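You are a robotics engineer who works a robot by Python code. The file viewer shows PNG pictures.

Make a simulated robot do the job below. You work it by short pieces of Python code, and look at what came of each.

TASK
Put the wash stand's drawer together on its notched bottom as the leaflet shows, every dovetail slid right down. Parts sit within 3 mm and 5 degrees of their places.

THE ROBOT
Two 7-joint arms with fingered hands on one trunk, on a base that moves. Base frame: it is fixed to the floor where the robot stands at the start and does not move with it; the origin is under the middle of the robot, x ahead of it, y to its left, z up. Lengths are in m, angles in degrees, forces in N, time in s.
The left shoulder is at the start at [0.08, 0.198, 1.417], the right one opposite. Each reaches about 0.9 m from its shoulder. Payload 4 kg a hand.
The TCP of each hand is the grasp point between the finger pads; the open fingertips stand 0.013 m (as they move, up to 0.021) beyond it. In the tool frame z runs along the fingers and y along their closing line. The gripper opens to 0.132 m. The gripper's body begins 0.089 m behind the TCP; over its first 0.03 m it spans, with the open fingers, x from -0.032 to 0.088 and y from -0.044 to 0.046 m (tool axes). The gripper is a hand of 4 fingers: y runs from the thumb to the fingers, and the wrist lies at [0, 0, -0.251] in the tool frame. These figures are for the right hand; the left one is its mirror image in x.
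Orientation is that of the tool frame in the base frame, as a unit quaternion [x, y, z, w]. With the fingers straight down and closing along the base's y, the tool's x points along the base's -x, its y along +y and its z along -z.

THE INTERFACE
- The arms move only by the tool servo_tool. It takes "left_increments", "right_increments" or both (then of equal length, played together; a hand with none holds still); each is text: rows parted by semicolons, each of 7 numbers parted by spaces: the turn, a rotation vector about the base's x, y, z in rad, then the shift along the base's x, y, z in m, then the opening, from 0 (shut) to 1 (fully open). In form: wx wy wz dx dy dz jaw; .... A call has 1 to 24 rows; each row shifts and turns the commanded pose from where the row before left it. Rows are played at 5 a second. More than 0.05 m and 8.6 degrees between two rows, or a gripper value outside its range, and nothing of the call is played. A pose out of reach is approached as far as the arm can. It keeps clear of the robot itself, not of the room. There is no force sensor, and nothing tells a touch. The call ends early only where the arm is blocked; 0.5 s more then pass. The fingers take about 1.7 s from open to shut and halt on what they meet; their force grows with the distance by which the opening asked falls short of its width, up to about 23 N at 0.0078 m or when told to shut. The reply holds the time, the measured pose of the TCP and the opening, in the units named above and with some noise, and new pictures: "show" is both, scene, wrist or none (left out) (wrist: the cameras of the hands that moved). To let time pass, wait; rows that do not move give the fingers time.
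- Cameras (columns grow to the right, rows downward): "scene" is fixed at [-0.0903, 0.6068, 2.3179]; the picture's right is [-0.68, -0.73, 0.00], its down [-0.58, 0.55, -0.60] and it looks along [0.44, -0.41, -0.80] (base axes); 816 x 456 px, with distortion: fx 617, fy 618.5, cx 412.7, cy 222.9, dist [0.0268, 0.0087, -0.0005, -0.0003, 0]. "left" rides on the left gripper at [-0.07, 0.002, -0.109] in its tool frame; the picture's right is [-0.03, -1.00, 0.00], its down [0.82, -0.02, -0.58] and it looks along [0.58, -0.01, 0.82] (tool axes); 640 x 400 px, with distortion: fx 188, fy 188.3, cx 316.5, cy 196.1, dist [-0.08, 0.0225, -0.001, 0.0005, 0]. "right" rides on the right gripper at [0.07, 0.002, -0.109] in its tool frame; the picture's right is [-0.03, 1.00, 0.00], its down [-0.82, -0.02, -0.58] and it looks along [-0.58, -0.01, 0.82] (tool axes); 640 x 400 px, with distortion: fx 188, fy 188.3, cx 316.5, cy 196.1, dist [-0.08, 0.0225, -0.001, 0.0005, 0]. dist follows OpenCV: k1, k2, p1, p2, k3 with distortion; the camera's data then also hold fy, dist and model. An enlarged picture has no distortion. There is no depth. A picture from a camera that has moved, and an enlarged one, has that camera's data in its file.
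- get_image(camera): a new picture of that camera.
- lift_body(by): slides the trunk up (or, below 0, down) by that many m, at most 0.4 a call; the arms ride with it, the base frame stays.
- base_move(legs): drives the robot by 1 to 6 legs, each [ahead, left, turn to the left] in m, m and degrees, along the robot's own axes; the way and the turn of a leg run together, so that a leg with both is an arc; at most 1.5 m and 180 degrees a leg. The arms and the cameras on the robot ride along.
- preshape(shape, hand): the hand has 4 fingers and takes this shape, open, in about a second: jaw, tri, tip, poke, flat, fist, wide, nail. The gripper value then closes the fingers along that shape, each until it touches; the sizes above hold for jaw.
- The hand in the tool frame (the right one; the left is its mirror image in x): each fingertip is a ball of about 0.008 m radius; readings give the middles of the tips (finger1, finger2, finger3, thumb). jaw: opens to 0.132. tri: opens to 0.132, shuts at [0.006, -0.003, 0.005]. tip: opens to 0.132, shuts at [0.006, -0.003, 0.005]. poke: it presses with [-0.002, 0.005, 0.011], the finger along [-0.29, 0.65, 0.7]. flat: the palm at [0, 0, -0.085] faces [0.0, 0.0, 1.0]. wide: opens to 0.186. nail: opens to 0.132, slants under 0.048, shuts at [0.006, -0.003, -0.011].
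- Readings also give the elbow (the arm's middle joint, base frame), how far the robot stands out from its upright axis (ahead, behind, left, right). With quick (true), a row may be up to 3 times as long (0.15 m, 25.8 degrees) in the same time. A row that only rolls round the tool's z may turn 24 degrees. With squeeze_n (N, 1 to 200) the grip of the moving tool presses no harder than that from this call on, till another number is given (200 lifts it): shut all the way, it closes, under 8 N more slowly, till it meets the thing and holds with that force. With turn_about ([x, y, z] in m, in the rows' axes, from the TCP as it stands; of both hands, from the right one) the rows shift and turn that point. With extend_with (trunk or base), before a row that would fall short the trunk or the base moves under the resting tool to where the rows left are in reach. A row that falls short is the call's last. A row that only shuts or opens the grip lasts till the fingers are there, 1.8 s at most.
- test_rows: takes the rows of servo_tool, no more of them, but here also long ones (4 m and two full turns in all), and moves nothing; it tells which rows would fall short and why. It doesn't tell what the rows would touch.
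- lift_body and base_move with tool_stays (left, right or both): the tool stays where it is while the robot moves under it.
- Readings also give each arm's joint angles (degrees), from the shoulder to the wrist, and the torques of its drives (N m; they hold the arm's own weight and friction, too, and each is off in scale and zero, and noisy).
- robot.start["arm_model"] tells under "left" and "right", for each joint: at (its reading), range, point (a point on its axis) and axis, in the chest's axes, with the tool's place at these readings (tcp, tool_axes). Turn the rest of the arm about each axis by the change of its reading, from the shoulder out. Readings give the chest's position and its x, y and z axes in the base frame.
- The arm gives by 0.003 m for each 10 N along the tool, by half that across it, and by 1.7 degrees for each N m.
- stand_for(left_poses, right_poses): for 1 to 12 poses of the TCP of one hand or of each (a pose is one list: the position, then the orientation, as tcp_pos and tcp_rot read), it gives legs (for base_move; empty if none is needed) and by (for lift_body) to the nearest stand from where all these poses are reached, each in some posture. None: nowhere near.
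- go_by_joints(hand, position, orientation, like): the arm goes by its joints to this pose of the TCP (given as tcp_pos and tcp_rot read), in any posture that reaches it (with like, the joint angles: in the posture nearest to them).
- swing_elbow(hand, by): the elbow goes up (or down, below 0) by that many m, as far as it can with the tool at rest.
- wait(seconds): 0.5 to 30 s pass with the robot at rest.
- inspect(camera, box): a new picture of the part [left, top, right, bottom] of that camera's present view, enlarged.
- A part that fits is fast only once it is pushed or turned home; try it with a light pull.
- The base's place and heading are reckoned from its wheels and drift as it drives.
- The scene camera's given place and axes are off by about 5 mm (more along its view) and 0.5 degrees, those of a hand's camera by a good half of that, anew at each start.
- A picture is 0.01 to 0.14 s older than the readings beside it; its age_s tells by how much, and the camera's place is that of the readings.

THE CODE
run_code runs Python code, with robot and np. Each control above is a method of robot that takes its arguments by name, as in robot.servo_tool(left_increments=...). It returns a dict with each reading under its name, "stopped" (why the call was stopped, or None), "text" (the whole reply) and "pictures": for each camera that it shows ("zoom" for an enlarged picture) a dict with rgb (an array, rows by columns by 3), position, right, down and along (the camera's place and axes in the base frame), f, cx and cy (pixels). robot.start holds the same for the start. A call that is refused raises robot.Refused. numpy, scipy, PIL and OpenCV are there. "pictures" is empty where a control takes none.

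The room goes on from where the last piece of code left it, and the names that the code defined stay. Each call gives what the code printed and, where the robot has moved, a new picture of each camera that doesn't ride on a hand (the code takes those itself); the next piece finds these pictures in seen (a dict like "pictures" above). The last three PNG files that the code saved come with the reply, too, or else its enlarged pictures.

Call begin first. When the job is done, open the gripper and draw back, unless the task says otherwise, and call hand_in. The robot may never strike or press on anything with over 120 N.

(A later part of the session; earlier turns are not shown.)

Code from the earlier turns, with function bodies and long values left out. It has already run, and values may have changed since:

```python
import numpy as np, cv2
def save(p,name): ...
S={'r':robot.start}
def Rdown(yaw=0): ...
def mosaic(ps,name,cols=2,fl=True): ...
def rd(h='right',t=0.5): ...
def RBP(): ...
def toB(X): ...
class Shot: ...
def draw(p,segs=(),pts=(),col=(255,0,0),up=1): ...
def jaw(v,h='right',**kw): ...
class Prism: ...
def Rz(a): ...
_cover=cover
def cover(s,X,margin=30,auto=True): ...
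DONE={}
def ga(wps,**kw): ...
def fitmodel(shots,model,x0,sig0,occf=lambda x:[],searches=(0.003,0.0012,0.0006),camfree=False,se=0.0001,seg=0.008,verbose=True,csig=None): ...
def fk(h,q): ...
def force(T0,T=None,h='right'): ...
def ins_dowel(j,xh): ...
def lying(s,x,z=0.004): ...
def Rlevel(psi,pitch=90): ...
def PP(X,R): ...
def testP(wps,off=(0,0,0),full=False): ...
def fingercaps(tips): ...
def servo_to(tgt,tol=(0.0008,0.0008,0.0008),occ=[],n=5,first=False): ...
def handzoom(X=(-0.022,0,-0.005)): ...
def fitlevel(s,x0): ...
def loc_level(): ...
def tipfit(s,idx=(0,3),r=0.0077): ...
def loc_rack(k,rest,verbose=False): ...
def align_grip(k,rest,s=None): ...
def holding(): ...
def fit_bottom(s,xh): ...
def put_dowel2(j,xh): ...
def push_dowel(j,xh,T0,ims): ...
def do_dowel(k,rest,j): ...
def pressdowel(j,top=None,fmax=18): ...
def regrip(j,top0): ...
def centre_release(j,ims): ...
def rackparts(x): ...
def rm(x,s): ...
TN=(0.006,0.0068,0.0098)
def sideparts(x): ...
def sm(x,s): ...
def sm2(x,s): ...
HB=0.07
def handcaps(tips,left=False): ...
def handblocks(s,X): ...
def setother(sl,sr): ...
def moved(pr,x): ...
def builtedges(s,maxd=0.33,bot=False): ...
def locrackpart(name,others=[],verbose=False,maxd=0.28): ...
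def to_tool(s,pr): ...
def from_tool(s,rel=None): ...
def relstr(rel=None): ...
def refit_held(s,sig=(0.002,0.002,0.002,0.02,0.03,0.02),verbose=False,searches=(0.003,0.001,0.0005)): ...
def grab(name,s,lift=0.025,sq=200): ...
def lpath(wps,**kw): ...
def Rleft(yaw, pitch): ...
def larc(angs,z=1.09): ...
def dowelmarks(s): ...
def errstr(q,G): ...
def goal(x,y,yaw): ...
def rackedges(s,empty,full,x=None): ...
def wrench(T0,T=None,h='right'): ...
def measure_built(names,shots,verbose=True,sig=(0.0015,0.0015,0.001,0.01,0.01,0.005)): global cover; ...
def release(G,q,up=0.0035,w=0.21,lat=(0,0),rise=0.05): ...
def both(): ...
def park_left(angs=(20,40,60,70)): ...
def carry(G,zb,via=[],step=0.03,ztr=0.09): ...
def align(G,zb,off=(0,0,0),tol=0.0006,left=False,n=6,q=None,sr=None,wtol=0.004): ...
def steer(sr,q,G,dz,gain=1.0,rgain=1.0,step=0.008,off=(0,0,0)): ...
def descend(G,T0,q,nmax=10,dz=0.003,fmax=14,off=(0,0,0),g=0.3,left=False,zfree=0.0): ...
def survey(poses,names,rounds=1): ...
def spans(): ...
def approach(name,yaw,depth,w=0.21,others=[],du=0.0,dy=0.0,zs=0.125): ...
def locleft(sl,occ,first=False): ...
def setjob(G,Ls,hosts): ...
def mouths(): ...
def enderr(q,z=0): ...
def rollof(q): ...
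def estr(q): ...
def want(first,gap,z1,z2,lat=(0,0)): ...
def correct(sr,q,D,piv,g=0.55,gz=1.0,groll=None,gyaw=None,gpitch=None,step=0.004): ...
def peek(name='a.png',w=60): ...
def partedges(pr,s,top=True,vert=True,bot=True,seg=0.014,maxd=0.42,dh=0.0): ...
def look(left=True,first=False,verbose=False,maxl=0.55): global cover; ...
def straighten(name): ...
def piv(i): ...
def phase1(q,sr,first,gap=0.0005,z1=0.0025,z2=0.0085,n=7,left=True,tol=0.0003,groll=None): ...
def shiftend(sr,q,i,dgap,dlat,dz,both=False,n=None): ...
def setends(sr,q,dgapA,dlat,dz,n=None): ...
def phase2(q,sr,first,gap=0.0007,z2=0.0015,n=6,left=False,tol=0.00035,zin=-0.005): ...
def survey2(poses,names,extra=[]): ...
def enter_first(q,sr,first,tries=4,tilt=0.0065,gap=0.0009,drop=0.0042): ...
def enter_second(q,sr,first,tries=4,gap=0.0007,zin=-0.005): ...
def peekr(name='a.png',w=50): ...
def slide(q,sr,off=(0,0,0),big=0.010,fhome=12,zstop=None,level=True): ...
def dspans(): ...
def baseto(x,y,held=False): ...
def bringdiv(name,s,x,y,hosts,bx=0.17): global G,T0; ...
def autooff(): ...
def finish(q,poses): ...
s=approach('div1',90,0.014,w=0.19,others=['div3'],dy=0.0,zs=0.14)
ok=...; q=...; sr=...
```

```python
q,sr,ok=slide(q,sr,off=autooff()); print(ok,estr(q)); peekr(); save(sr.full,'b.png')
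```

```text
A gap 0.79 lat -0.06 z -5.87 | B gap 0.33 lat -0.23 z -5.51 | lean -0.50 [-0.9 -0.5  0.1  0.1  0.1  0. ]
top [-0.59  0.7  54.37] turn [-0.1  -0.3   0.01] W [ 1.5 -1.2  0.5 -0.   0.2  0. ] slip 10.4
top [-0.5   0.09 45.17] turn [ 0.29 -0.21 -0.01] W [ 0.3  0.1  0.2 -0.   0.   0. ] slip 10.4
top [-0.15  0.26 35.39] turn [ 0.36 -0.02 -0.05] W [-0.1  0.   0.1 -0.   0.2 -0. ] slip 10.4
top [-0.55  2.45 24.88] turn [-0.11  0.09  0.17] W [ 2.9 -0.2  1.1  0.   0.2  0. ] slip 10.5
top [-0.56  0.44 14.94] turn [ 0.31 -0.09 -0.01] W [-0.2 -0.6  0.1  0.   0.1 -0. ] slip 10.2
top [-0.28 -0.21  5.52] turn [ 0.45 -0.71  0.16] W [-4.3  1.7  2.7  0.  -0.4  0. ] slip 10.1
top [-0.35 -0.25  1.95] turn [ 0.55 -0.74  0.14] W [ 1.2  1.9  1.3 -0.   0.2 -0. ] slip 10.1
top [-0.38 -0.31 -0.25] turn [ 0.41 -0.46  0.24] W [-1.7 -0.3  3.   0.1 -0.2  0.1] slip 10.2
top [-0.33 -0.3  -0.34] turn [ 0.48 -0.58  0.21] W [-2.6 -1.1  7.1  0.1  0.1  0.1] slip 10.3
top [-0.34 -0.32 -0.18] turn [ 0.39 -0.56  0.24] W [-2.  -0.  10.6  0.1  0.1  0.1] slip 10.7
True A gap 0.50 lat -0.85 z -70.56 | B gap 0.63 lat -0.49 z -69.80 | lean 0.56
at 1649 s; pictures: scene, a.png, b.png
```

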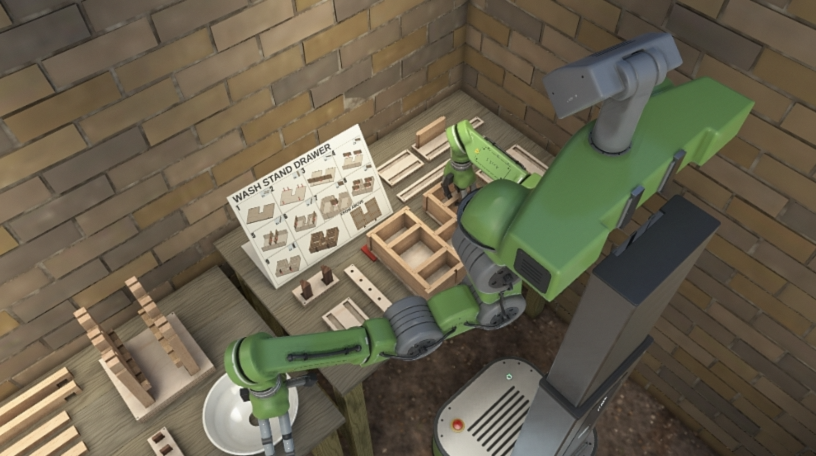

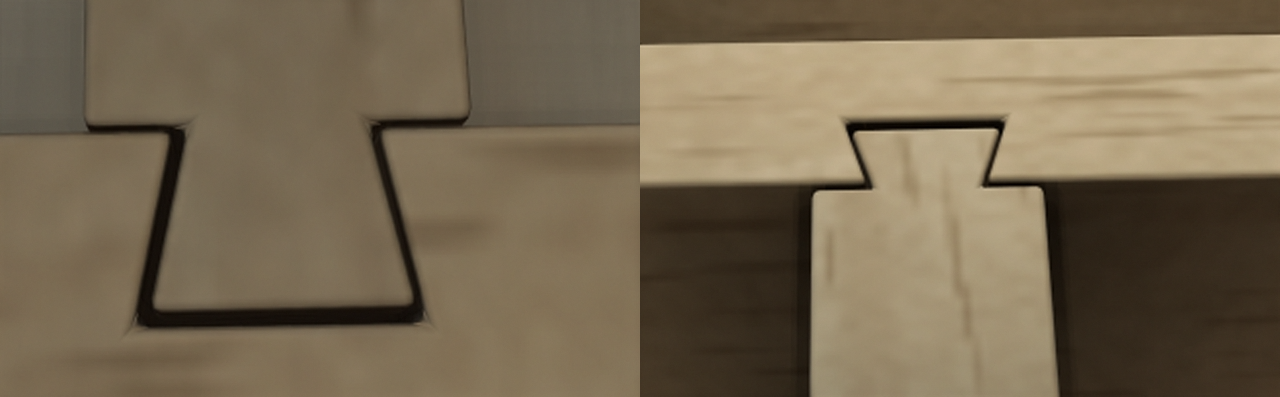

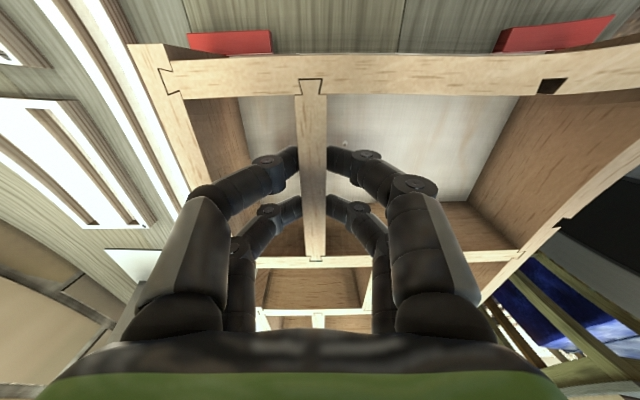

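```python
finish(q,[((0.12,-0.03,0.16),90),((0.12,-0.13,0.16),90)])
ga([((0.28,-0.16,0.17),90)])
s=baseto(0.315,-0.13)
s=approach('div3',90,0.014,w=0.19,others=[],dy=0.0,zs=0.14)
save(s.full,'a.png')
```

```text
front bottom [-0.62 -0.2  -0.03] turn [-0.01 -0.    0.05] ends [-0.5 -0.2  0. ] [-0.8 -0.2 -0.1] sd [0.32 0.08 0.18] [0.03 0.03 0.04]
back0 bottom [-0.84 -0.6   0.06] turn [-0.01 -0.    0.13] ends [-1.  -0.6  0.1] [-0.7 -0.6  0.1] sd [0.32 0.09 0.18] [0.03 0.03 0.05]
back1 bottom [-0.65  0.24  0.  ] turn [-0.    0.    0.03] ends [-0.7  0.2 -0. ] [-0.6  0.2  0. ] sd [1.  1.  0.2] [0.03 0.03 0.23]
side0 bottom [-0.33  0.06 -0.26] turn [-0.01  0.   -0.12] ends [-0.3  0.3 -0.3] [-0.3 -0.2 -0.3] sd [0.3  0.05 0.13] [0.03 0.03 0.02]
side1 bottom [-1.51 -0.71 -0.25] turn [ 0.   -0.    0.02] ends [-1.5 -0.7 -0.2] [-1.5 -0.8 -0.3] sd [0.3  0.18 0.14] [0.03 0.03 0.08]
side2 bottom [-0.31 -0.36 -0.09] turn [-0.01 -0.   -0.1 ] ends [-0.3 -0.2 -0.1] [-0.3 -0.6 -0.1] sd [0.29 0.06 0.11] [0.03 0.03 0.03]
side3 bottom [-1.26 -0.37  0.07] turn [-0.    0.   -0.06] ends [-1.3 -0.5  0.1] [-1.3 -0.2  0.1] sd [0.29 0.13 0.13] [0.03 0.03 0.07]
notch bottom [-0.83 -0.9   0.42] turn [0.04 0.   0.47] ends [-0.5 -0.9  0.4] [-1.2 -0.9  0.4] sd [0.29 0.11 0.12] [0.03 0.03 0.05]
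div0 bottom [-1.45 -0.97 -0.05] turn [ 0.02 -0.   -0.02] ends [-1.5 -1.  -0.1] [-1.4 -1.  -0. ] sd [0.3  0.28 0.19] [0.03 0.03 0.06]
div2 bottom [-1.32 -0.85 -0.05] turn [0.01 0.   0.15] ends [-1.2 -0.8 -0.1] [-1.5 -0.8 -0. ] sd [0.3  0.27 0.19] [0.03 0.03 0.06]
div1 bottom [-0.5  -0.8   0.12] turn [-0.01 -0.02 -0.01] ends [-0.5 -0.8  0.1] [-0.5 -0.8  0.1] sd [0.3  0.08 0.15] [0.03 0.03 0.04]
[(276, 0.051), (248, 0.039)]
R front slack 0.66 X -0.31 -0.33
R rear slack 0.72 X -0.31 -0.33
L front slack 0.67 X -1.25 -1.51
L rear slack 0.83 X -1.25 -1.51
base [0.3173, -0.1289, -0.8] None [0.3186, -0.1278, 1.4172]
[]
n 81 inl 71 med 0.045 x [0.] sd [1000.      0.52    0.56    0.3     0.13    0.13    0.13]
reloc: shift [-0.8 -0.7  0.8] yaw 0.03 PB [ 0.5017 -0.1739  0.8325] -1.08
81
hover (array([1.61813108, 1.89530334, 1.24945337]), array([-0.0875718, -0.045797 , -0.2295242])) 36 [0.14 0.13 0.14] w 0.0255
  above (tool) [  0.35   0.14 -25.05]
  grip err (tool) [ 1.49 -0.56  0.03] [-0.11  0.14  0.27] 36 F [ 0. -0. -0.]
at 1670 s; pictures: scene, a.png
```

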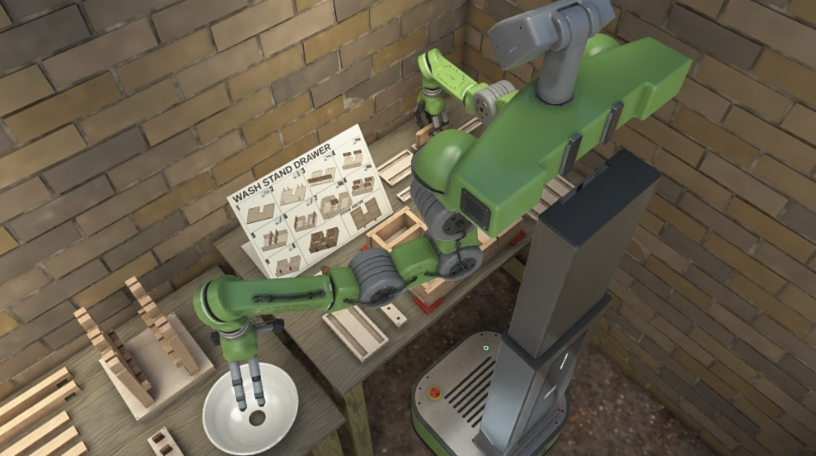

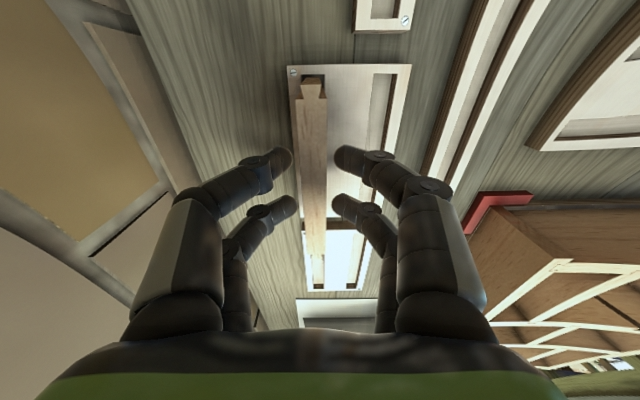

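```python
q,sr=bringdiv('div3',s,0.0675,-0.10875,['side0','side2'],bx=0.13)
assert abs(enderr(q)[:,2].mean()-0.014)<0.006 and np.abs(enderr(q)[:,1]).max()<0.005
q,sr,ok=enter_first(q,sr,0,tries=3,tilt=0.0055,gap=0.0008); print(ok)
if ok: q,sr,ok=enter_second(q,sr,0,tries=2,gap=0.0005,zin=-0.0035); print(ok)
peekr('c.png')
```

```text
before top in tool [-0.77  1.28 -9.03] turn(tool xyz) [ 0.14 -0.11  0.27]
0.0109 [[0.0178, 0.0126, 0.0049], [-0.0172, 0.012, 0.005], [-0.0175, -0.0129, 0.0031], [0.0185, -0.0119, 0.0048]]
F [-0.3 -0.1 -1. ]
F [ 0.1 -0.1 -1.1]
n 86 inl 84 med 0.034 x [-0.1  -0.71 -0.82  5.4  -0.43 12.93] sd [0.02 0.03 0.06 0.82 0.83 0.46]
after top in tool [-0.86  0.75 -9.85] turn(tool xyz) [ 0.45 -0.14  1.01]
base [0.1323, -0.1053, -1.2] None [0.1353, -0.107, 1.4176]
[]
n 126 inl 106 med 0.059 x [0.] sd [1000.      0.33    0.36    0.17    0.07    0.07    0.1 ]
reloc: shift [ 1.2 -0.3 -0.9] yaw 0.01 PB [ 0.5005 -0.1735  0.8325] -1.09
126
[-4.5, -23.6, 60.1, 74.7, 121.6, 145.6, -54.6]
A gap 1.89 lat -1.03 z 12.52 | B gap -1.23 lat -0.59 z 12.68 | lean 0.45 [(225, 0.037)] [0.05 0.04 0.07 0.94 0.93 0.49 1.  ]
bottom [ 0.49  1.53 82.6 ] turn [ 0.08 -0.45  0.23] ends [ 0.7  1.5 82.5] [ 0.2  1.5 82.7]
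top in tool [-0.8   0.95 -9.64] turn(tool xyz) [ 0.97 -0.42  0.74]
p1 A gap -0.08 lat -0.31 z 2.96 | B gap 0.82 lat 0.07 z 7.20 | lean 0.40 [(216, 0.036)]
p1 A gap 0.27 lat -0.31 z 3.05 | B gap 0.53 lat 0.08 z 8.57 | lean 0.31 [(214, 0.04)]
p1 A gap -0.18 lat -0.20 z 2.04 | B gap 0.99 lat -0.52 z 7.79 | lean 0.07 [(211, 0.04)]
p1 A gap 0.06 lat -0.61 z 1.35 | B gap 0.76 lat -0.91 z 7.10 | lean 0.02 [(212, 0.032)]
p1 A gap 0.93 lat -0.24 z 1.68 | B gap -0.12 lat -0.58 z 7.39 | lean 0.03 [(214, 0.04)]
drop1 A gap 1.20 lat -0.22 z -3.62 | B gap -0.41 lat -0.68 z 1.73 | lean 0.16 [-0.2 -0.5  0.2] top in tool [-0.85  0.97 -9.59] turn(tool xyz) [ 1.18 -0.25  0.85]
True
p2 A gap 1.14 lat -0.02 z -3.76 | B gap -0.36 lat 0.47 z 1.29 | lean 0.12 [ 0.3 -0.3  0.2]
p2 A gap 0.19 lat -0.21 z -2.46 | B gap 0.61 lat -0.03 z 2.97 | lean -0.03 [ 0.7  0.2 -0.2]
p2 A gap 0.44 lat 0.00 z -3.29 | B gap 0.36 lat -0.81 z 2.29 | lean -0.07 [ 0.3  0.2 -0.1]
p2 A gap 0.37 lat -0.18 z -2.87 | B gap 0.45 lat -0.19 z 2.90 | lean -0.01 [ 0.2  1.5 -0.3]
p2 A gap 0.40 lat -0.00 z -3.24 | B gap 0.41 lat 0.35 z 2.44 | lean 0.08 [1.5 2.5 0.4]
drop2 A gap 0.38 lat -0.06 z -6.50 | B gap 0.31 lat 0.03 z -3.89 | lean 0.08 [ 0.5  1.5 -0.4] top in tool [-0.69  0.99 -9.73] turn(tool xyz) [ 1.24 -1.24  0.86]
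True
at 1714 s; pictures: scene, b.png, a.png, c.png
```

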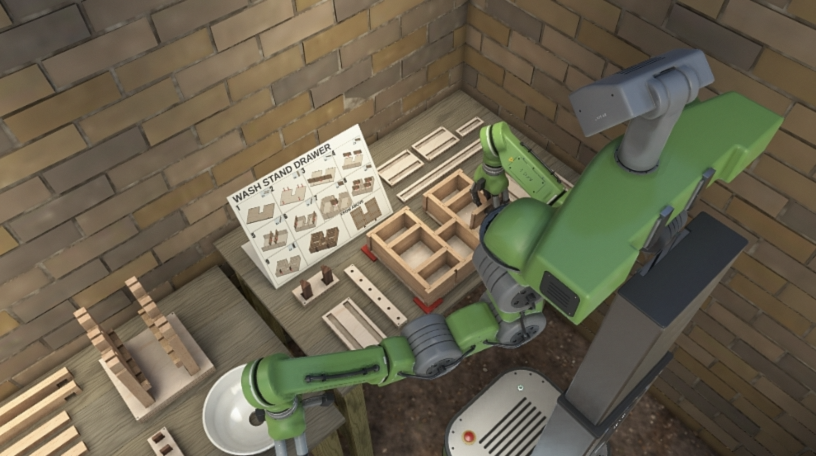

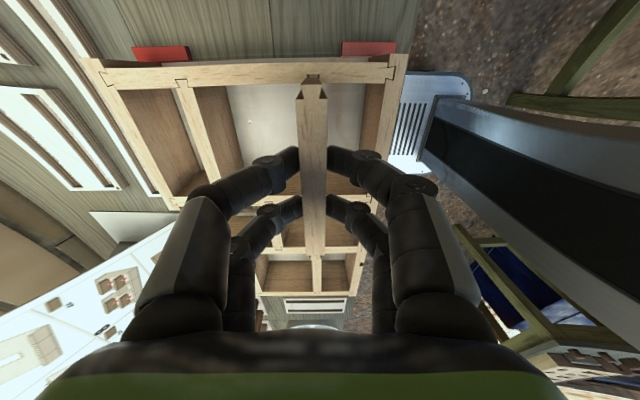

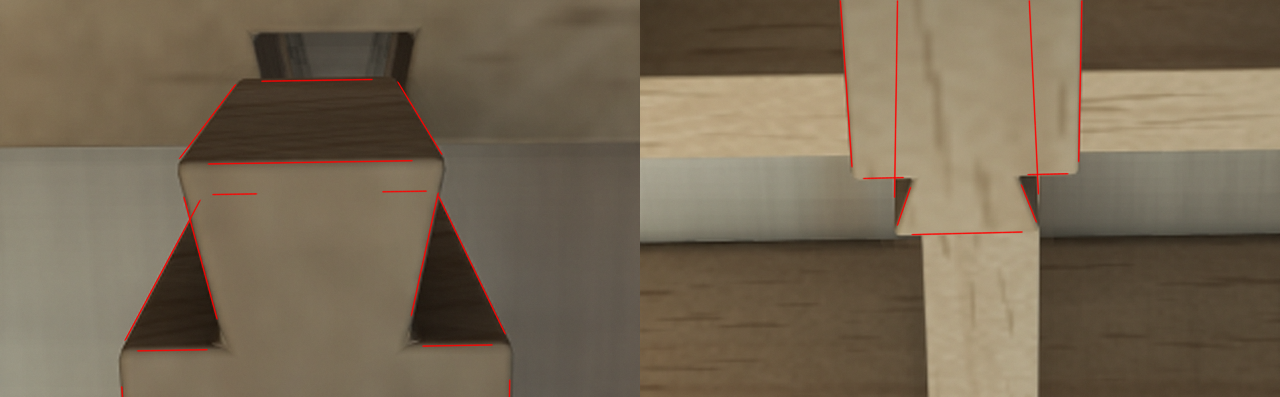

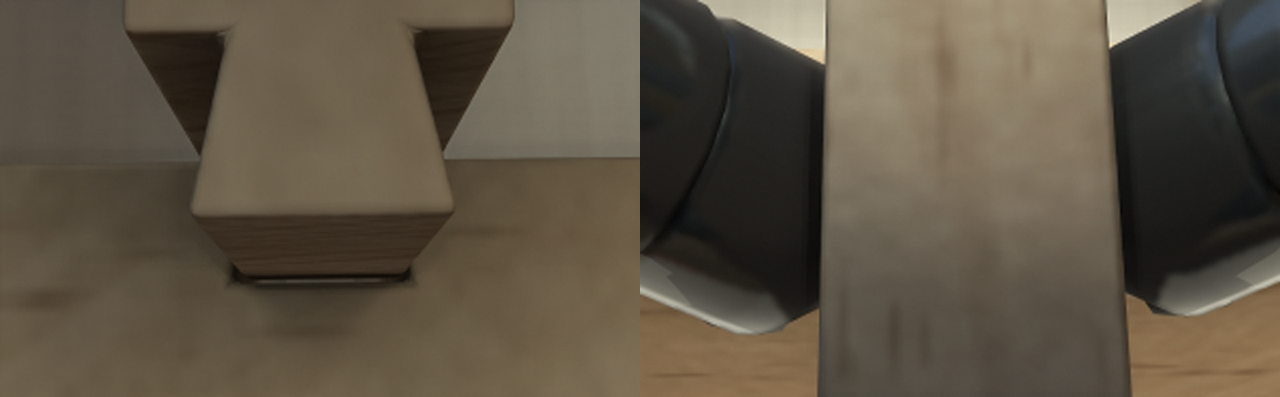

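```python
q,sr,ok=slide(q,sr,off=autooff()); print(ok,estr(q)); peekr(); save(sr.full,'b.png')
```

```text
A gap 0.27 lat -0.10 z -6.31 | B gap 0.39 lat 0.02 z -6.44 | lean -0.21 [ 0.6  1.5  0.1  0.1  0.1 -0. ]
top [-0.44  0.02 54.04] turn [-0.11 -0.08  0.05] W [ 1.   1.6  0.4  0.1  0.1 -0. ] slip 9.7
top [-0.45 -0.17 44.14] turn [ 0.06 -0.02 -0.06] W [ 0.8  2.6  0.7  0.  -0.  -0. ] slip 9.7
top [-0.37 -0.23 33.88] turn [ 0.15 -0.02 -0.05] W [ 0.2  3.3  1.3 -0.1 -0.  -0. ] slip 9.7
top [-0.21 -0.29 24.42] turn [0.51 0.12 0.12] W [-0.8  0.4  0.7  0.   0.1  0. ] slip 10.1
top [-0.21  0.26 14.3 ] turn [0.07 0.05 0.02] W [-1.  -0.3  1.  -0.   0.1 -0. ] slip 10.0
top [-0.24  0.21  3.79] turn [ 0.22 -0.11 -0.01] W [-1.   0.1  0.3 -0.   0.1 -0. ] slip 10.0
top [-0.23  0.39  1.49] turn [ 0.14 -0.39 -0.07] W [-1.3 -0.3  1.2 -0.   0.  -0. ] slip 10.1
top [-0.39  0.2  -0.67] turn [ 0.47 -0.71  0.02] W [ 1.7  1.2  2.4 -0.   0.2 -0. ] slip 9.8
top [-0.25 -0.42  0.01] turn [ 0.3  -0.2  -0.06] W [-0.2 -0.6  6.8 -0.   0.1  0. ] slip 10.6
top [-0.24 -0.37  0.09] turn [ 0.16  0.   -0.06] W [-0.1  0.3 12.6  0.   0.1  0. ] slip 10.9
True A gap 0.18 lat -0.01 z -70.07 | B gap 0.48 lat -0.14 z -69.76 | lean -0.00
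at 1739 s; pictures: scene, a.png, b.png
```

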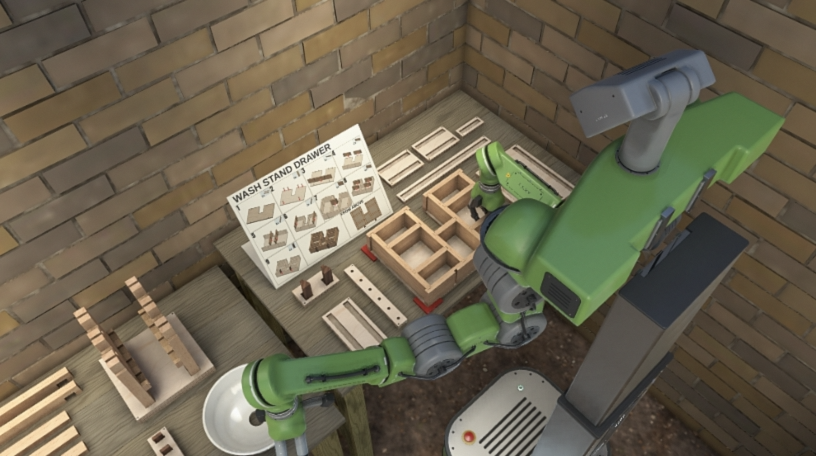

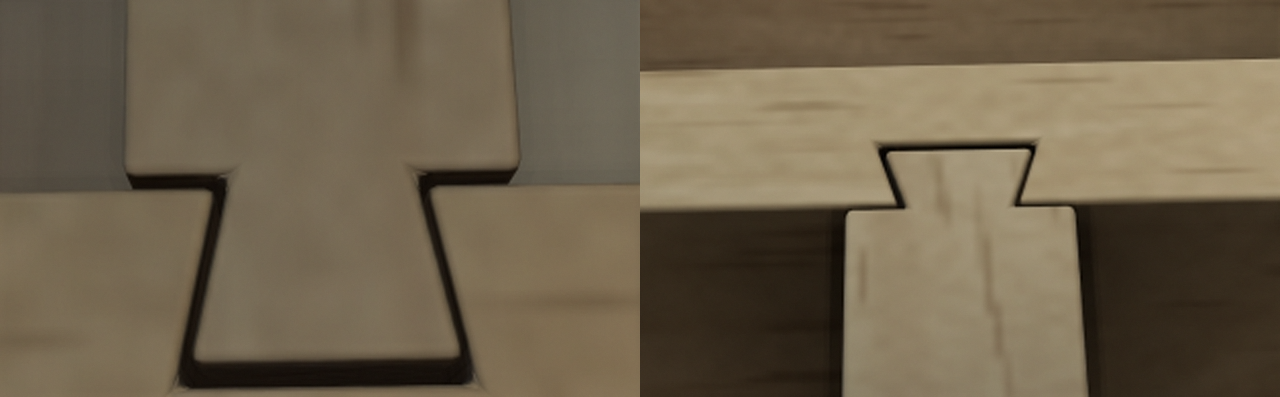

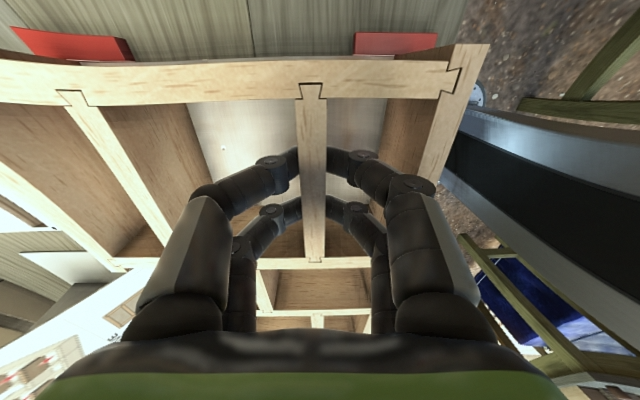

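```python
finish(q,[((0.06,-0.09,0.16),0),((0.04,0.0,0.16),0),((0.03,0.08,0.16),0)])
s=Shot(); save(s.full,'b.png')
mosaic([s.zoom(np.array([-0.0074,0.082,z]),w=w) for z,w in ((0.07,50),(0.0,50))]+[s.zoom(np.array([-0.0074,-0.082,0.035]),w=80)],'a.png')
r=robot.inspect(camera='scene',box=[225,120,395,290]); save(r['pictures']['zoom'],'c.png')
```

```text
front bottom [-0.87 -0.23 -0.12] turn [-0.03 -0.02  0.12] ends [-0.5 -0.2 -0. ] [-1.3 -0.2 -0.2] sd [0.26 0.28 0.08] [0.02 0.02 0.04]
back0 bottom [-0.98 -0.45  0.18] turn [ 0.   -0.01  0.18] ends [-1.2 -0.5  0.2] [-0.7 -0.5  0.2] sd [0.32 0.29 0.14] [0.03 0.03 0.08]
back1 bottom [-1.36  0.05 -0.01] turn [ 0.   -0.    0.17] ends [-1.6  0.1 -0. ] [-1.1  0.1 -0. ] sd [0.33 0.29 0.14] [0.03 0.03 0.09]
side0 bottom [-0.3  -0.34 -0.01] turn [-0.   -0.   -0.09] ends [-0.3 -0.2 -0. ] [-0.3 -0.5 -0. ] sd [0.29 0.29 0.11] [0.03 0.03 0.06]
side1 bottom [-1.42 -0.07 -0.2 ] turn [ 0.   -0.    0.03] ends [-1.4 -0.  -0.2] [-1.4 -0.1 -0.2] sd [0.29 0.29 0.12] [0.03 0.03 0.07]
side2 bottom [-0.52 -0.32 -0.15] turn [ 0.    0.03 -0.07] ends [-0.5 -0.2 -0.1] [-0.5 -0.5 -0.2] sd [0.26 0.27 0.08] [0.03 0.02 0.04]
side3 bottom [-1.26  0.01 -0.14] turn [0.   0.03 0.04] ends [-1.3  0.1 -0.2] [-1.3 -0.1 -0.1] sd [0.26 0.27 0.08] [0.03 0.02 0.04]
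notch bottom [-0.97 -0.88 -0.04] turn [0.01 0.   0.57] ends [-0.5 -0.9 -0. ] [-1.4 -0.9 -0. ] sd [0.3  0.28 0.19] [0.03 0.03 0.15]
div0 bottom [-1.61 -0.59  0.04] turn [-0.   -0.    0.11] ends [-1.5 -0.6  0. ] [-1.7 -0.6  0. ] sd [0.34 0.28 0.19] [0.03 0.03 0.09]
div2 bottom [-1.65 -0.48  0.31] turn [ 0.04 -0.01  0.19] ends [-1.4 -0.5  0.3] [-1.9 -0.5  0.3] sd [0.27 0.28 0.1 ] [0.03 0.03 0.05]
div1 bottom [-0.41 -0.79  0.02] turn [-0.   -0.    0.08] ends [-0.3 -0.8  0. ] [-0.5 -0.8  0. ] sd [0.33 1.   0.19] [0.03 0.03 0.13]
div3 bottom [-0.47 -0.29  0.03] turn [-0.01 -0.    0.09] ends [-0.4 -0.3  0. ] [-0.6 -0.3  0. ] sd [0.27 0.27 0.1 ] [0.03 0.03 0.05]
[(318, 0.049), (297, 0.045), (308, 0.039)]
R front slack 1.1 X -0.29 -0.49
R rear slack 1.13 X -0.29 -0.49
L front slack 1.02 X -1.23 -1.42
L rear slack 1.01 X -1.23 -1.42
at 1749 s; pictures: scene, b.png, a.png, c.png
```

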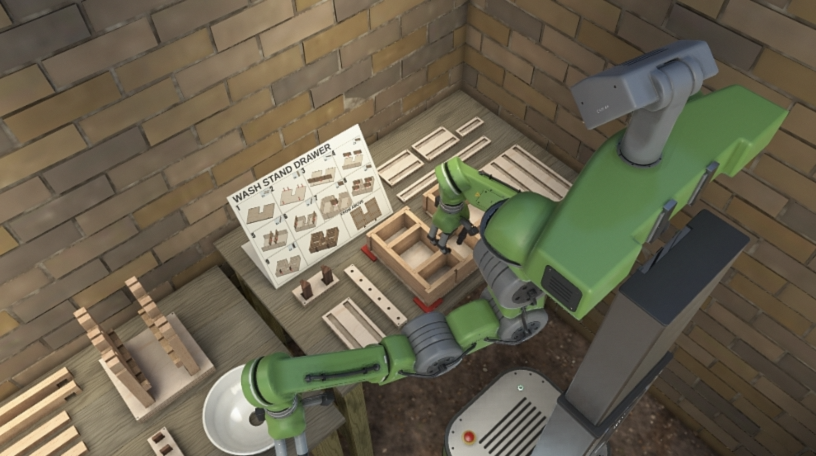

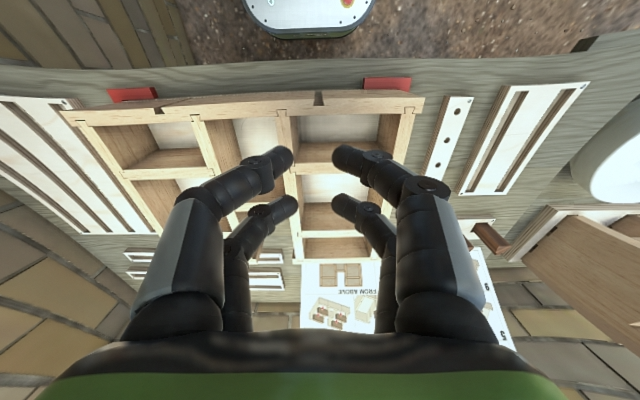

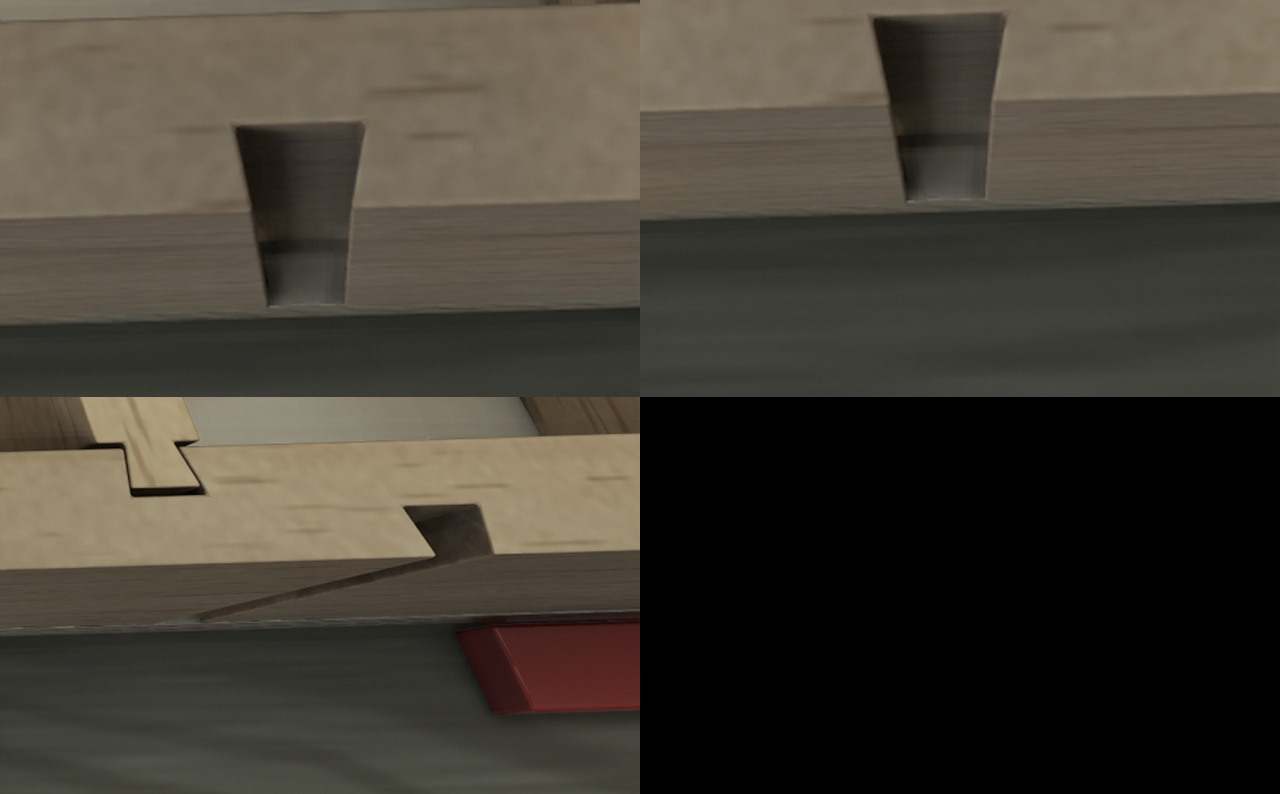

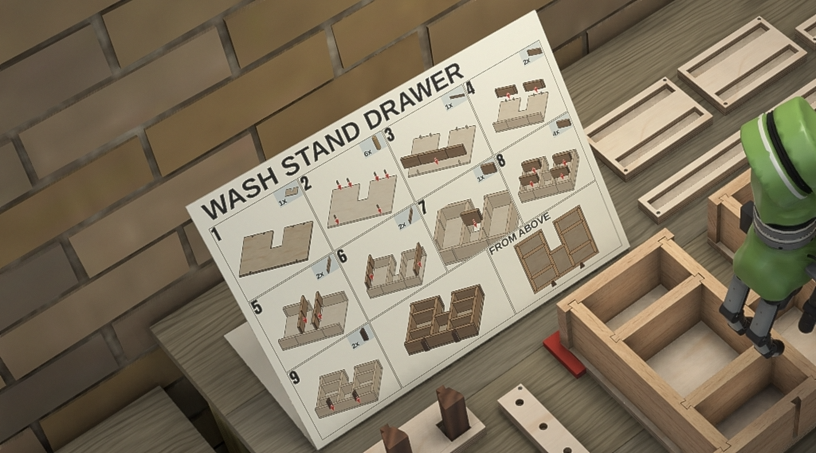

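```python
p=robot.get_image(camera='scene')['pictures']['scene']
def ray(p,u,v,z):
    d=np.array(p['along'])+np.array(p['right'])*(u-p['cx'])/p['f']+np.array(p['down'])*(v-p['cy'])/p['f']; o=np.array(p['position']); return (o+d*(z-o[2])/d[2]).round(3)
for nm,u,v,z in (('table corner',343,388,0.82),('table far-left corner',215,240,0.82),('left table corner far',220,266,0.82),('left table corner near',345,415,0.82),('basin',252,408,0.87),('post1 base',175,368,0.83),('post2 base',135,400,0.83),('post1 top',133,280,1.05),('post2 top',82,310,1.05),('pull',325,275,0.89),('leaflet TL',227,196,1.1)):
    print(nm,ray(p,u,v,z))
rd(); print(S['r']['left_tcp_pos'],S['r']['left_elbow'],S['r']['robot x, y, heading'],S['r']['stands out'],S['r']['left_joint angles'])
r=robot.inspect(camera='scene',box=[0,228,408,456]); save(r['pictures']['zoom'],'a.png')
print(robot.stand_for(right_poses=[list(toB((0.22,0.41,0.055)))+list((RBP()*Rdown(180)).as_quat()),list(toB((0.22,0.41,0.16)))+list((RBP()*Rdown(180)).as_quat())])['text'])
```

```text
table corner [0.471 0.325 0.82 ]
table far-left corner [1.087 0.313 0.82 ]
left table corner far [0.998 0.353 0.82 ]
left table corner near [0.414 0.365 0.82 ]
basin [0.562 0.525 0.87 ]
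post1 base [0.803 0.608 0.83 ]
post2 base [0.795 0.724 0.83 ]
post1 top [0.939 0.566 1.05 ]
post2 top [0.945 0.692 1.05 ]
pull [0.728 0.171 0.89 ]
leaflet TL [0.965 0.271 1.1  ]
[0.3699, 0.503, 1.0967] [0.2685, 0.2273, 1.2481] [0.1324, -0.1053, -1.2] [0.46, 0.275, 0.694, 0.294] [70.6, -7.2, 78.8, 44.5, 112.2, 156.9, 11.6]
legs: [[0.15, 0.15, 0.0], [0.0, 0.0, 15.0]]
by: -0.1
at 1750 s; pictures: scene, a.png
```

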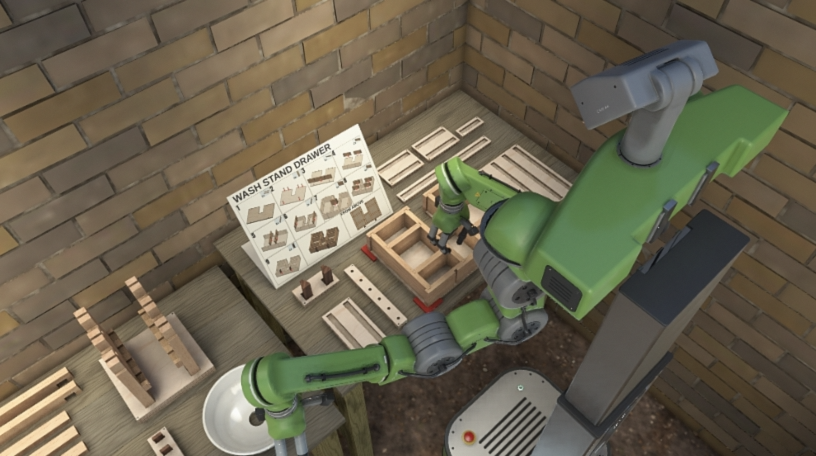

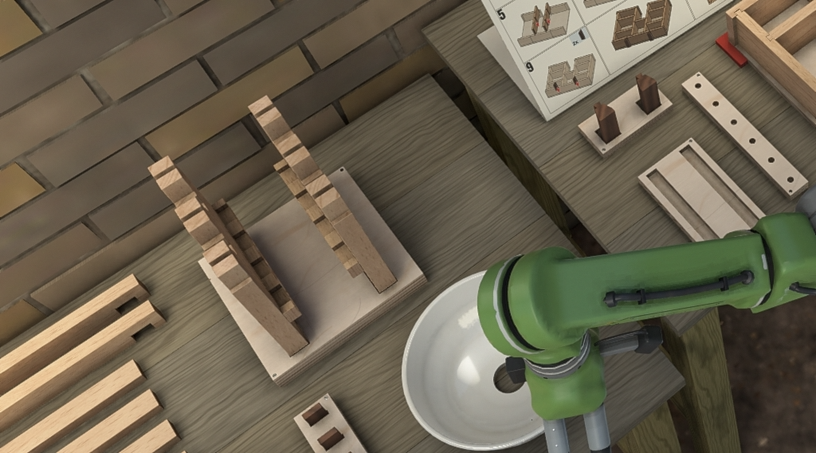

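```python
pl=robot.get_image(camera='left')['pictures']['left']
pr_=robot.get_image(camera='right')['pictures']['right']
import cv2
def floorview(p,x0,x1,y0,y1,z=0.0,res=0.004):
    xs=np.arange(x1,x0,-res); ys=np.arange(y1,y0,-res); X,Y=np.meshgrid(xs,ys,indexing='ij'); P=np.stack([X,Y,np.full_like(X,z)],-1)-np.array(p['position'])
    a=P@np.array(p['along']); x=P@np.array(p['right'])/a; y=P@np.array(p['down'])/a; r2=x*x+y*y; k=1-0.08*r2+0.0225*r2*r2
    u=(p['cx']+p['f']*x*k).astype(np.float32); v=(p['cy']+p['f']*y*k).astype(np.float32); u[(a<=0.05)|(r2>4)]=-10
    im=cv2.remap(np.asarray(p['rgb']),u,v,cv2.INTER_LINEAR)
    px=lambda x,y:(int((y1-y)/res),int((x1-x)/res))
    cv2.rectangle(im,px(0.15+0.275,0.17+0.275),px(0.05-0.275,-0.11-0.275),(255,0,0),1); return im
from PIL import Image
Image.fromarray(np.hstack([floorview(pl,-0.8,0.9,-0.7,1.2),floorview(pr_,-0.8,0.9,-0.7,1.2)])).save('a.png')
Image.fromarray(np.asarray(pl['rgb'])).save('b.png')
```

```text
at 1750 s; pictures: a.png, b.png
```

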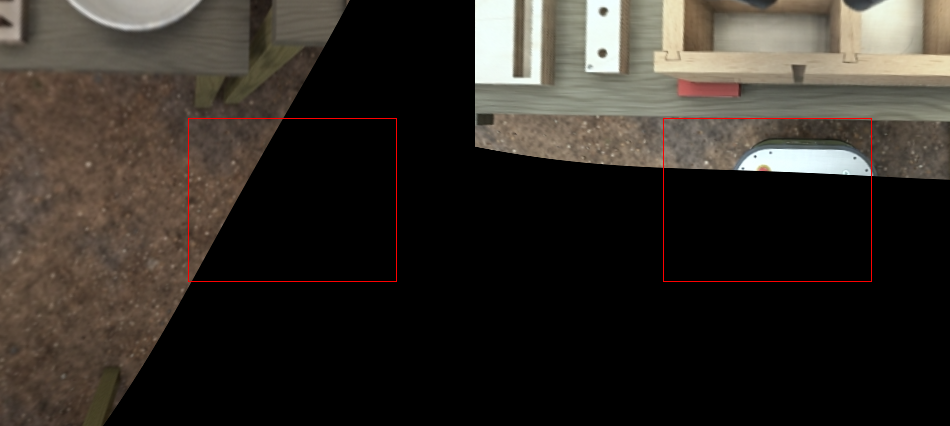

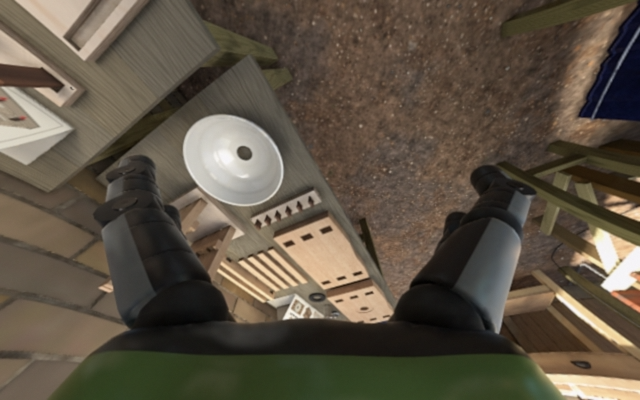

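```python
ga([((0.12,0.08,0.17),90),((0.12,0.10,0.17),180)],astep=8)
s=baseto(0.14,0.16)
for w in ([((0.2,0.34,0.14),180),((0.21,0.34,0.055),180)],[((0.2,0.41,0.16),180),((0.215,0.41,0.055),180)]): print(testP(w,full=True))
save(s.full,'a.png')
```

```text
base [0.1415, 0.1703, -0.7] None [0.144, 0.1662, 1.4316]
[]
n 180 inl 161 med 0.057 x [0.] sd [1000.      0.33    0.34    0.14    0.08    0.08    0.05]
reloc: shift [ 1.2 -3.5 -1. ] yaw -0.02 PB [ 0.4994 -0.1701  0.8325] -1.06
180
every row is in reach
right fingertips at the last pose, as now bent (base frame): [[0.733, 0.147, 0.883], [0.697, 0.146, 0.882], [0.698, 0.186, 0.883], [0.735, 0.186, 0.883]]
every row is in reach
right fingertips at the last pose, as now bent (base frame): [[0.74, 0.216, 0.883], [0.704, 0.216, 0.882], [0.704, 0.256, 0.883], [0.741, 0.255, 0.883]]
at 1763 s; pictures: scene, a.png
```

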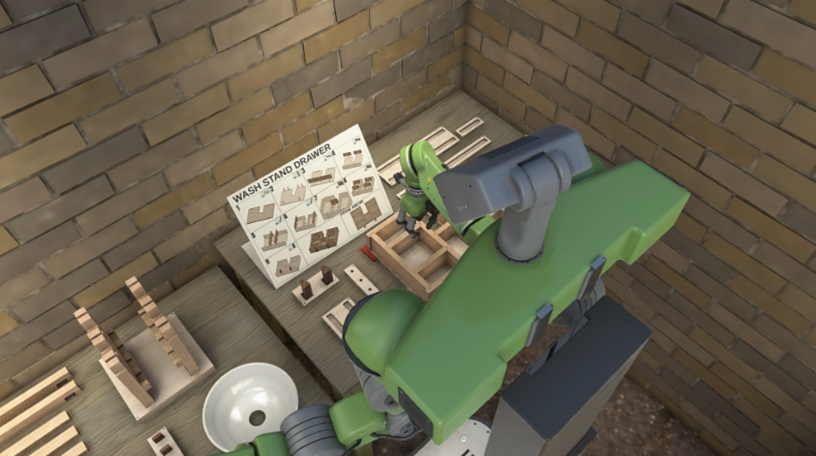

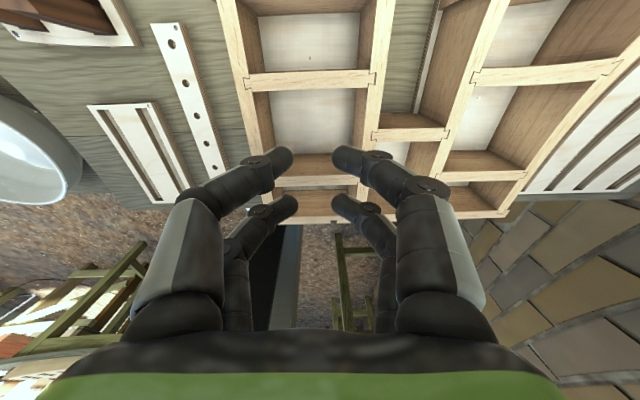

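```python
jaw(0.3)
PS=[]; ims=[]
for pos in [(0.17,0.34,0.11),(0.20,0.375,0.11),(0.17,0.41,0.11)]:
    ga([((pos[0],pos[1],0.14),180),(pos,180)]); s=Shot(); PS.append(s)
    for y in (0.34,0.4097): ims.append(s.zoom(np.array([0.241,y,0.064]),w=70))
    s.live=False
mosaic(ims,'a.png'); save(s.full,'b.png')
```

```text
(ps, O, U, V, ur, vr, res, grid=None)
at 1770 s; pictures: scene, a.png, b.png
```

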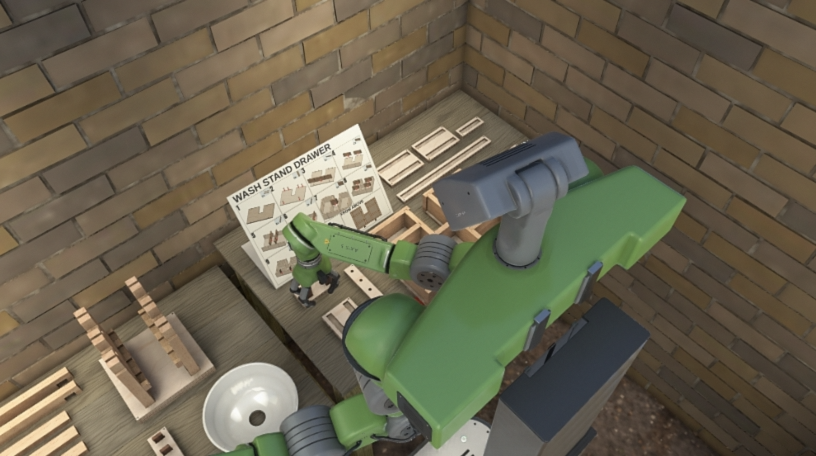

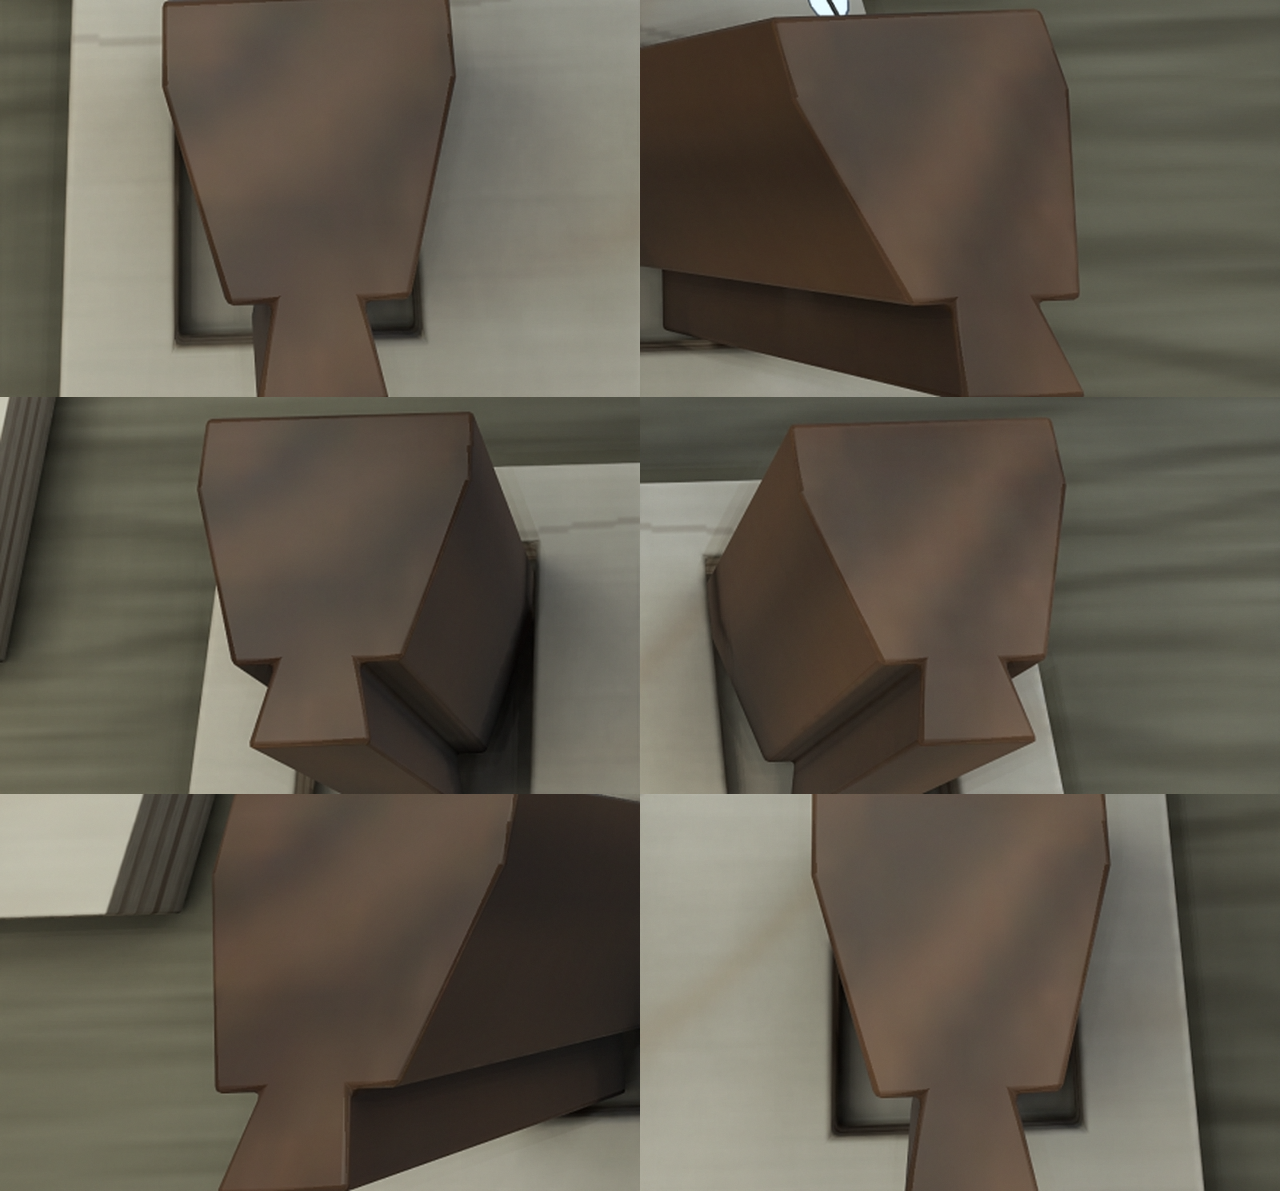

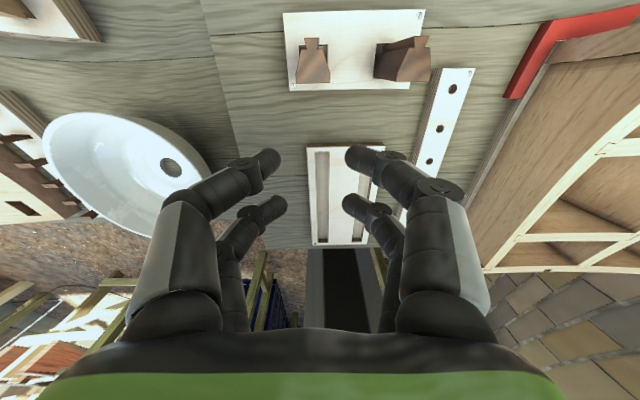

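```python
def pullpoly(Lb=0.0200,Lf=0.0058,W=0.024,Ws=0.0142,tn=TN):
    a,n,b=[t/1000 if t>0.1 else t for t in tn]
    return np.array([(-Lb,-W/2),(-Lb+Lf,-W/2),(0,-Ws/2),(0,-n/2),(a,-b/2),(a,b/2),(0,n/2),(0,Ws/2),(-Lb+Lf,W/2),(-Lb,W/2)])
print(TN)
def pulls(x):
    poly=pullpoly(0.02+x[6],0.0058+x[7],0.024+x[8],0.0142+x[9])
    return [Prism(poly,HB,(0.248+x[3*i],(0.340,0.4097)[i]+x[3*i+1],-0.006+x[10]),Rz(x[3*i+2]),'pull%d'%i) for i in range(2)]
x0=np.zeros(11); shots=[]
def pm(x,s): return sum([partedges(p,s,bot=False,vert=False) for p in pulls(x)],[])+s.w
for pos in [(0.19,0.41,0.10),(0.21,0.375,0.10),(0.19,0.34,0.10),(0.18,0.30,0.12)]:
    ga([(pos,180)]); s=Shot(); s.w=builtedges(s,0.33)
    fitmodel([s],lambda x,s:pm(x0,s),[0],[1],occf=lambda x:pulls(x0)+list(DONE.values()),searches=(0.004,0.0015),camfree=True,csig=[0.001,0.001,0.002,0.0015,0.0015,0.0008])
    print((s.t-s.t0)*1000); s.live=False; shots.append(s)
class frozen:
    def __enter__(self):
        global cover; self.old=cover; cover=lambda s,X,margin=30,auto=True:_cover(s,X,margin,False)
    def __exit__(self,*a):
        global cover; cover=self.old
with frozen():
    x,sd=fitmodel(shots,pm,x0,[0.003,0.003,0.03]*2+[0.001]*4+[0.002],occf=lambda x:pulls(x)+list(DONE.values()),searches=(0.0015,0.0007,0.0004),camfree=True,csig=[0.001,0.001,0.002,0.001,0.001,0.0008])
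PU=pulls(x)
s=shots[1]; ims=[]
for s,o in list(zip(shots,fitmodel.OB))[:3]:
    m=pm(x,s); ps=sorted(s.z,key=lambda p:-sum((oo[3] is p) and m[oo[0]].get('own','').startswith('pull') for oo in o))[:2]
    ims+=[draw(p,[(e['A'],e['B']) for e in m],[oo[4] for oo in o if oo[3] is p]) for p in ps]
mosaic(ims,'a.png')
```

```text
(0.006, 0.0068, 0.0098)
n 82 inl 51 med 0.158 x [0.] sd [1000.      0.48    0.49    0.26    0.09    0.07    0.12]
[ 1.08236341  0.16166314 -0.92266451]
n 103 inl 62 med 0.109 x [0.] sd [1000.      0.44    0.45    0.22    0.08    0.08    0.09]
[ 0.28586847  0.04615096 -0.35974373]
n 116 inl 70 med 0.137 x [0.] sd [1000.      0.42    0.5     0.19    0.08    0.09    0.06]
[0.69320764 0.57419926 0.00322703]
n 156 inl 86 med 0.18 x [0.] sd [1000.      0.29    0.5     0.13    0.08    0.07    0.04]
[ 1.27239714 -0.84910062  1.44264249]
n 437 inl 371 med 0.063 x [-1.25 -0.41 -0.74 -1.17  0.12  0.06  0.04  0.56 -0.39 -0.99 -0.31] sd [0.06 0.06 2.19 0.08 0.11 2.34 0.05 0.18 0.05 0.12 0.19 0.61 0.46 0.41 0.13 0.17 0.14 0.53 0.46 0.36 0.12 0.12 0.11 0.46 0.44 0.34 0.09 0.1  0.08 0.3  0.51 0.26 0.1  0.07 0.07]
at 1775 s; pictures: scene, a.png
```

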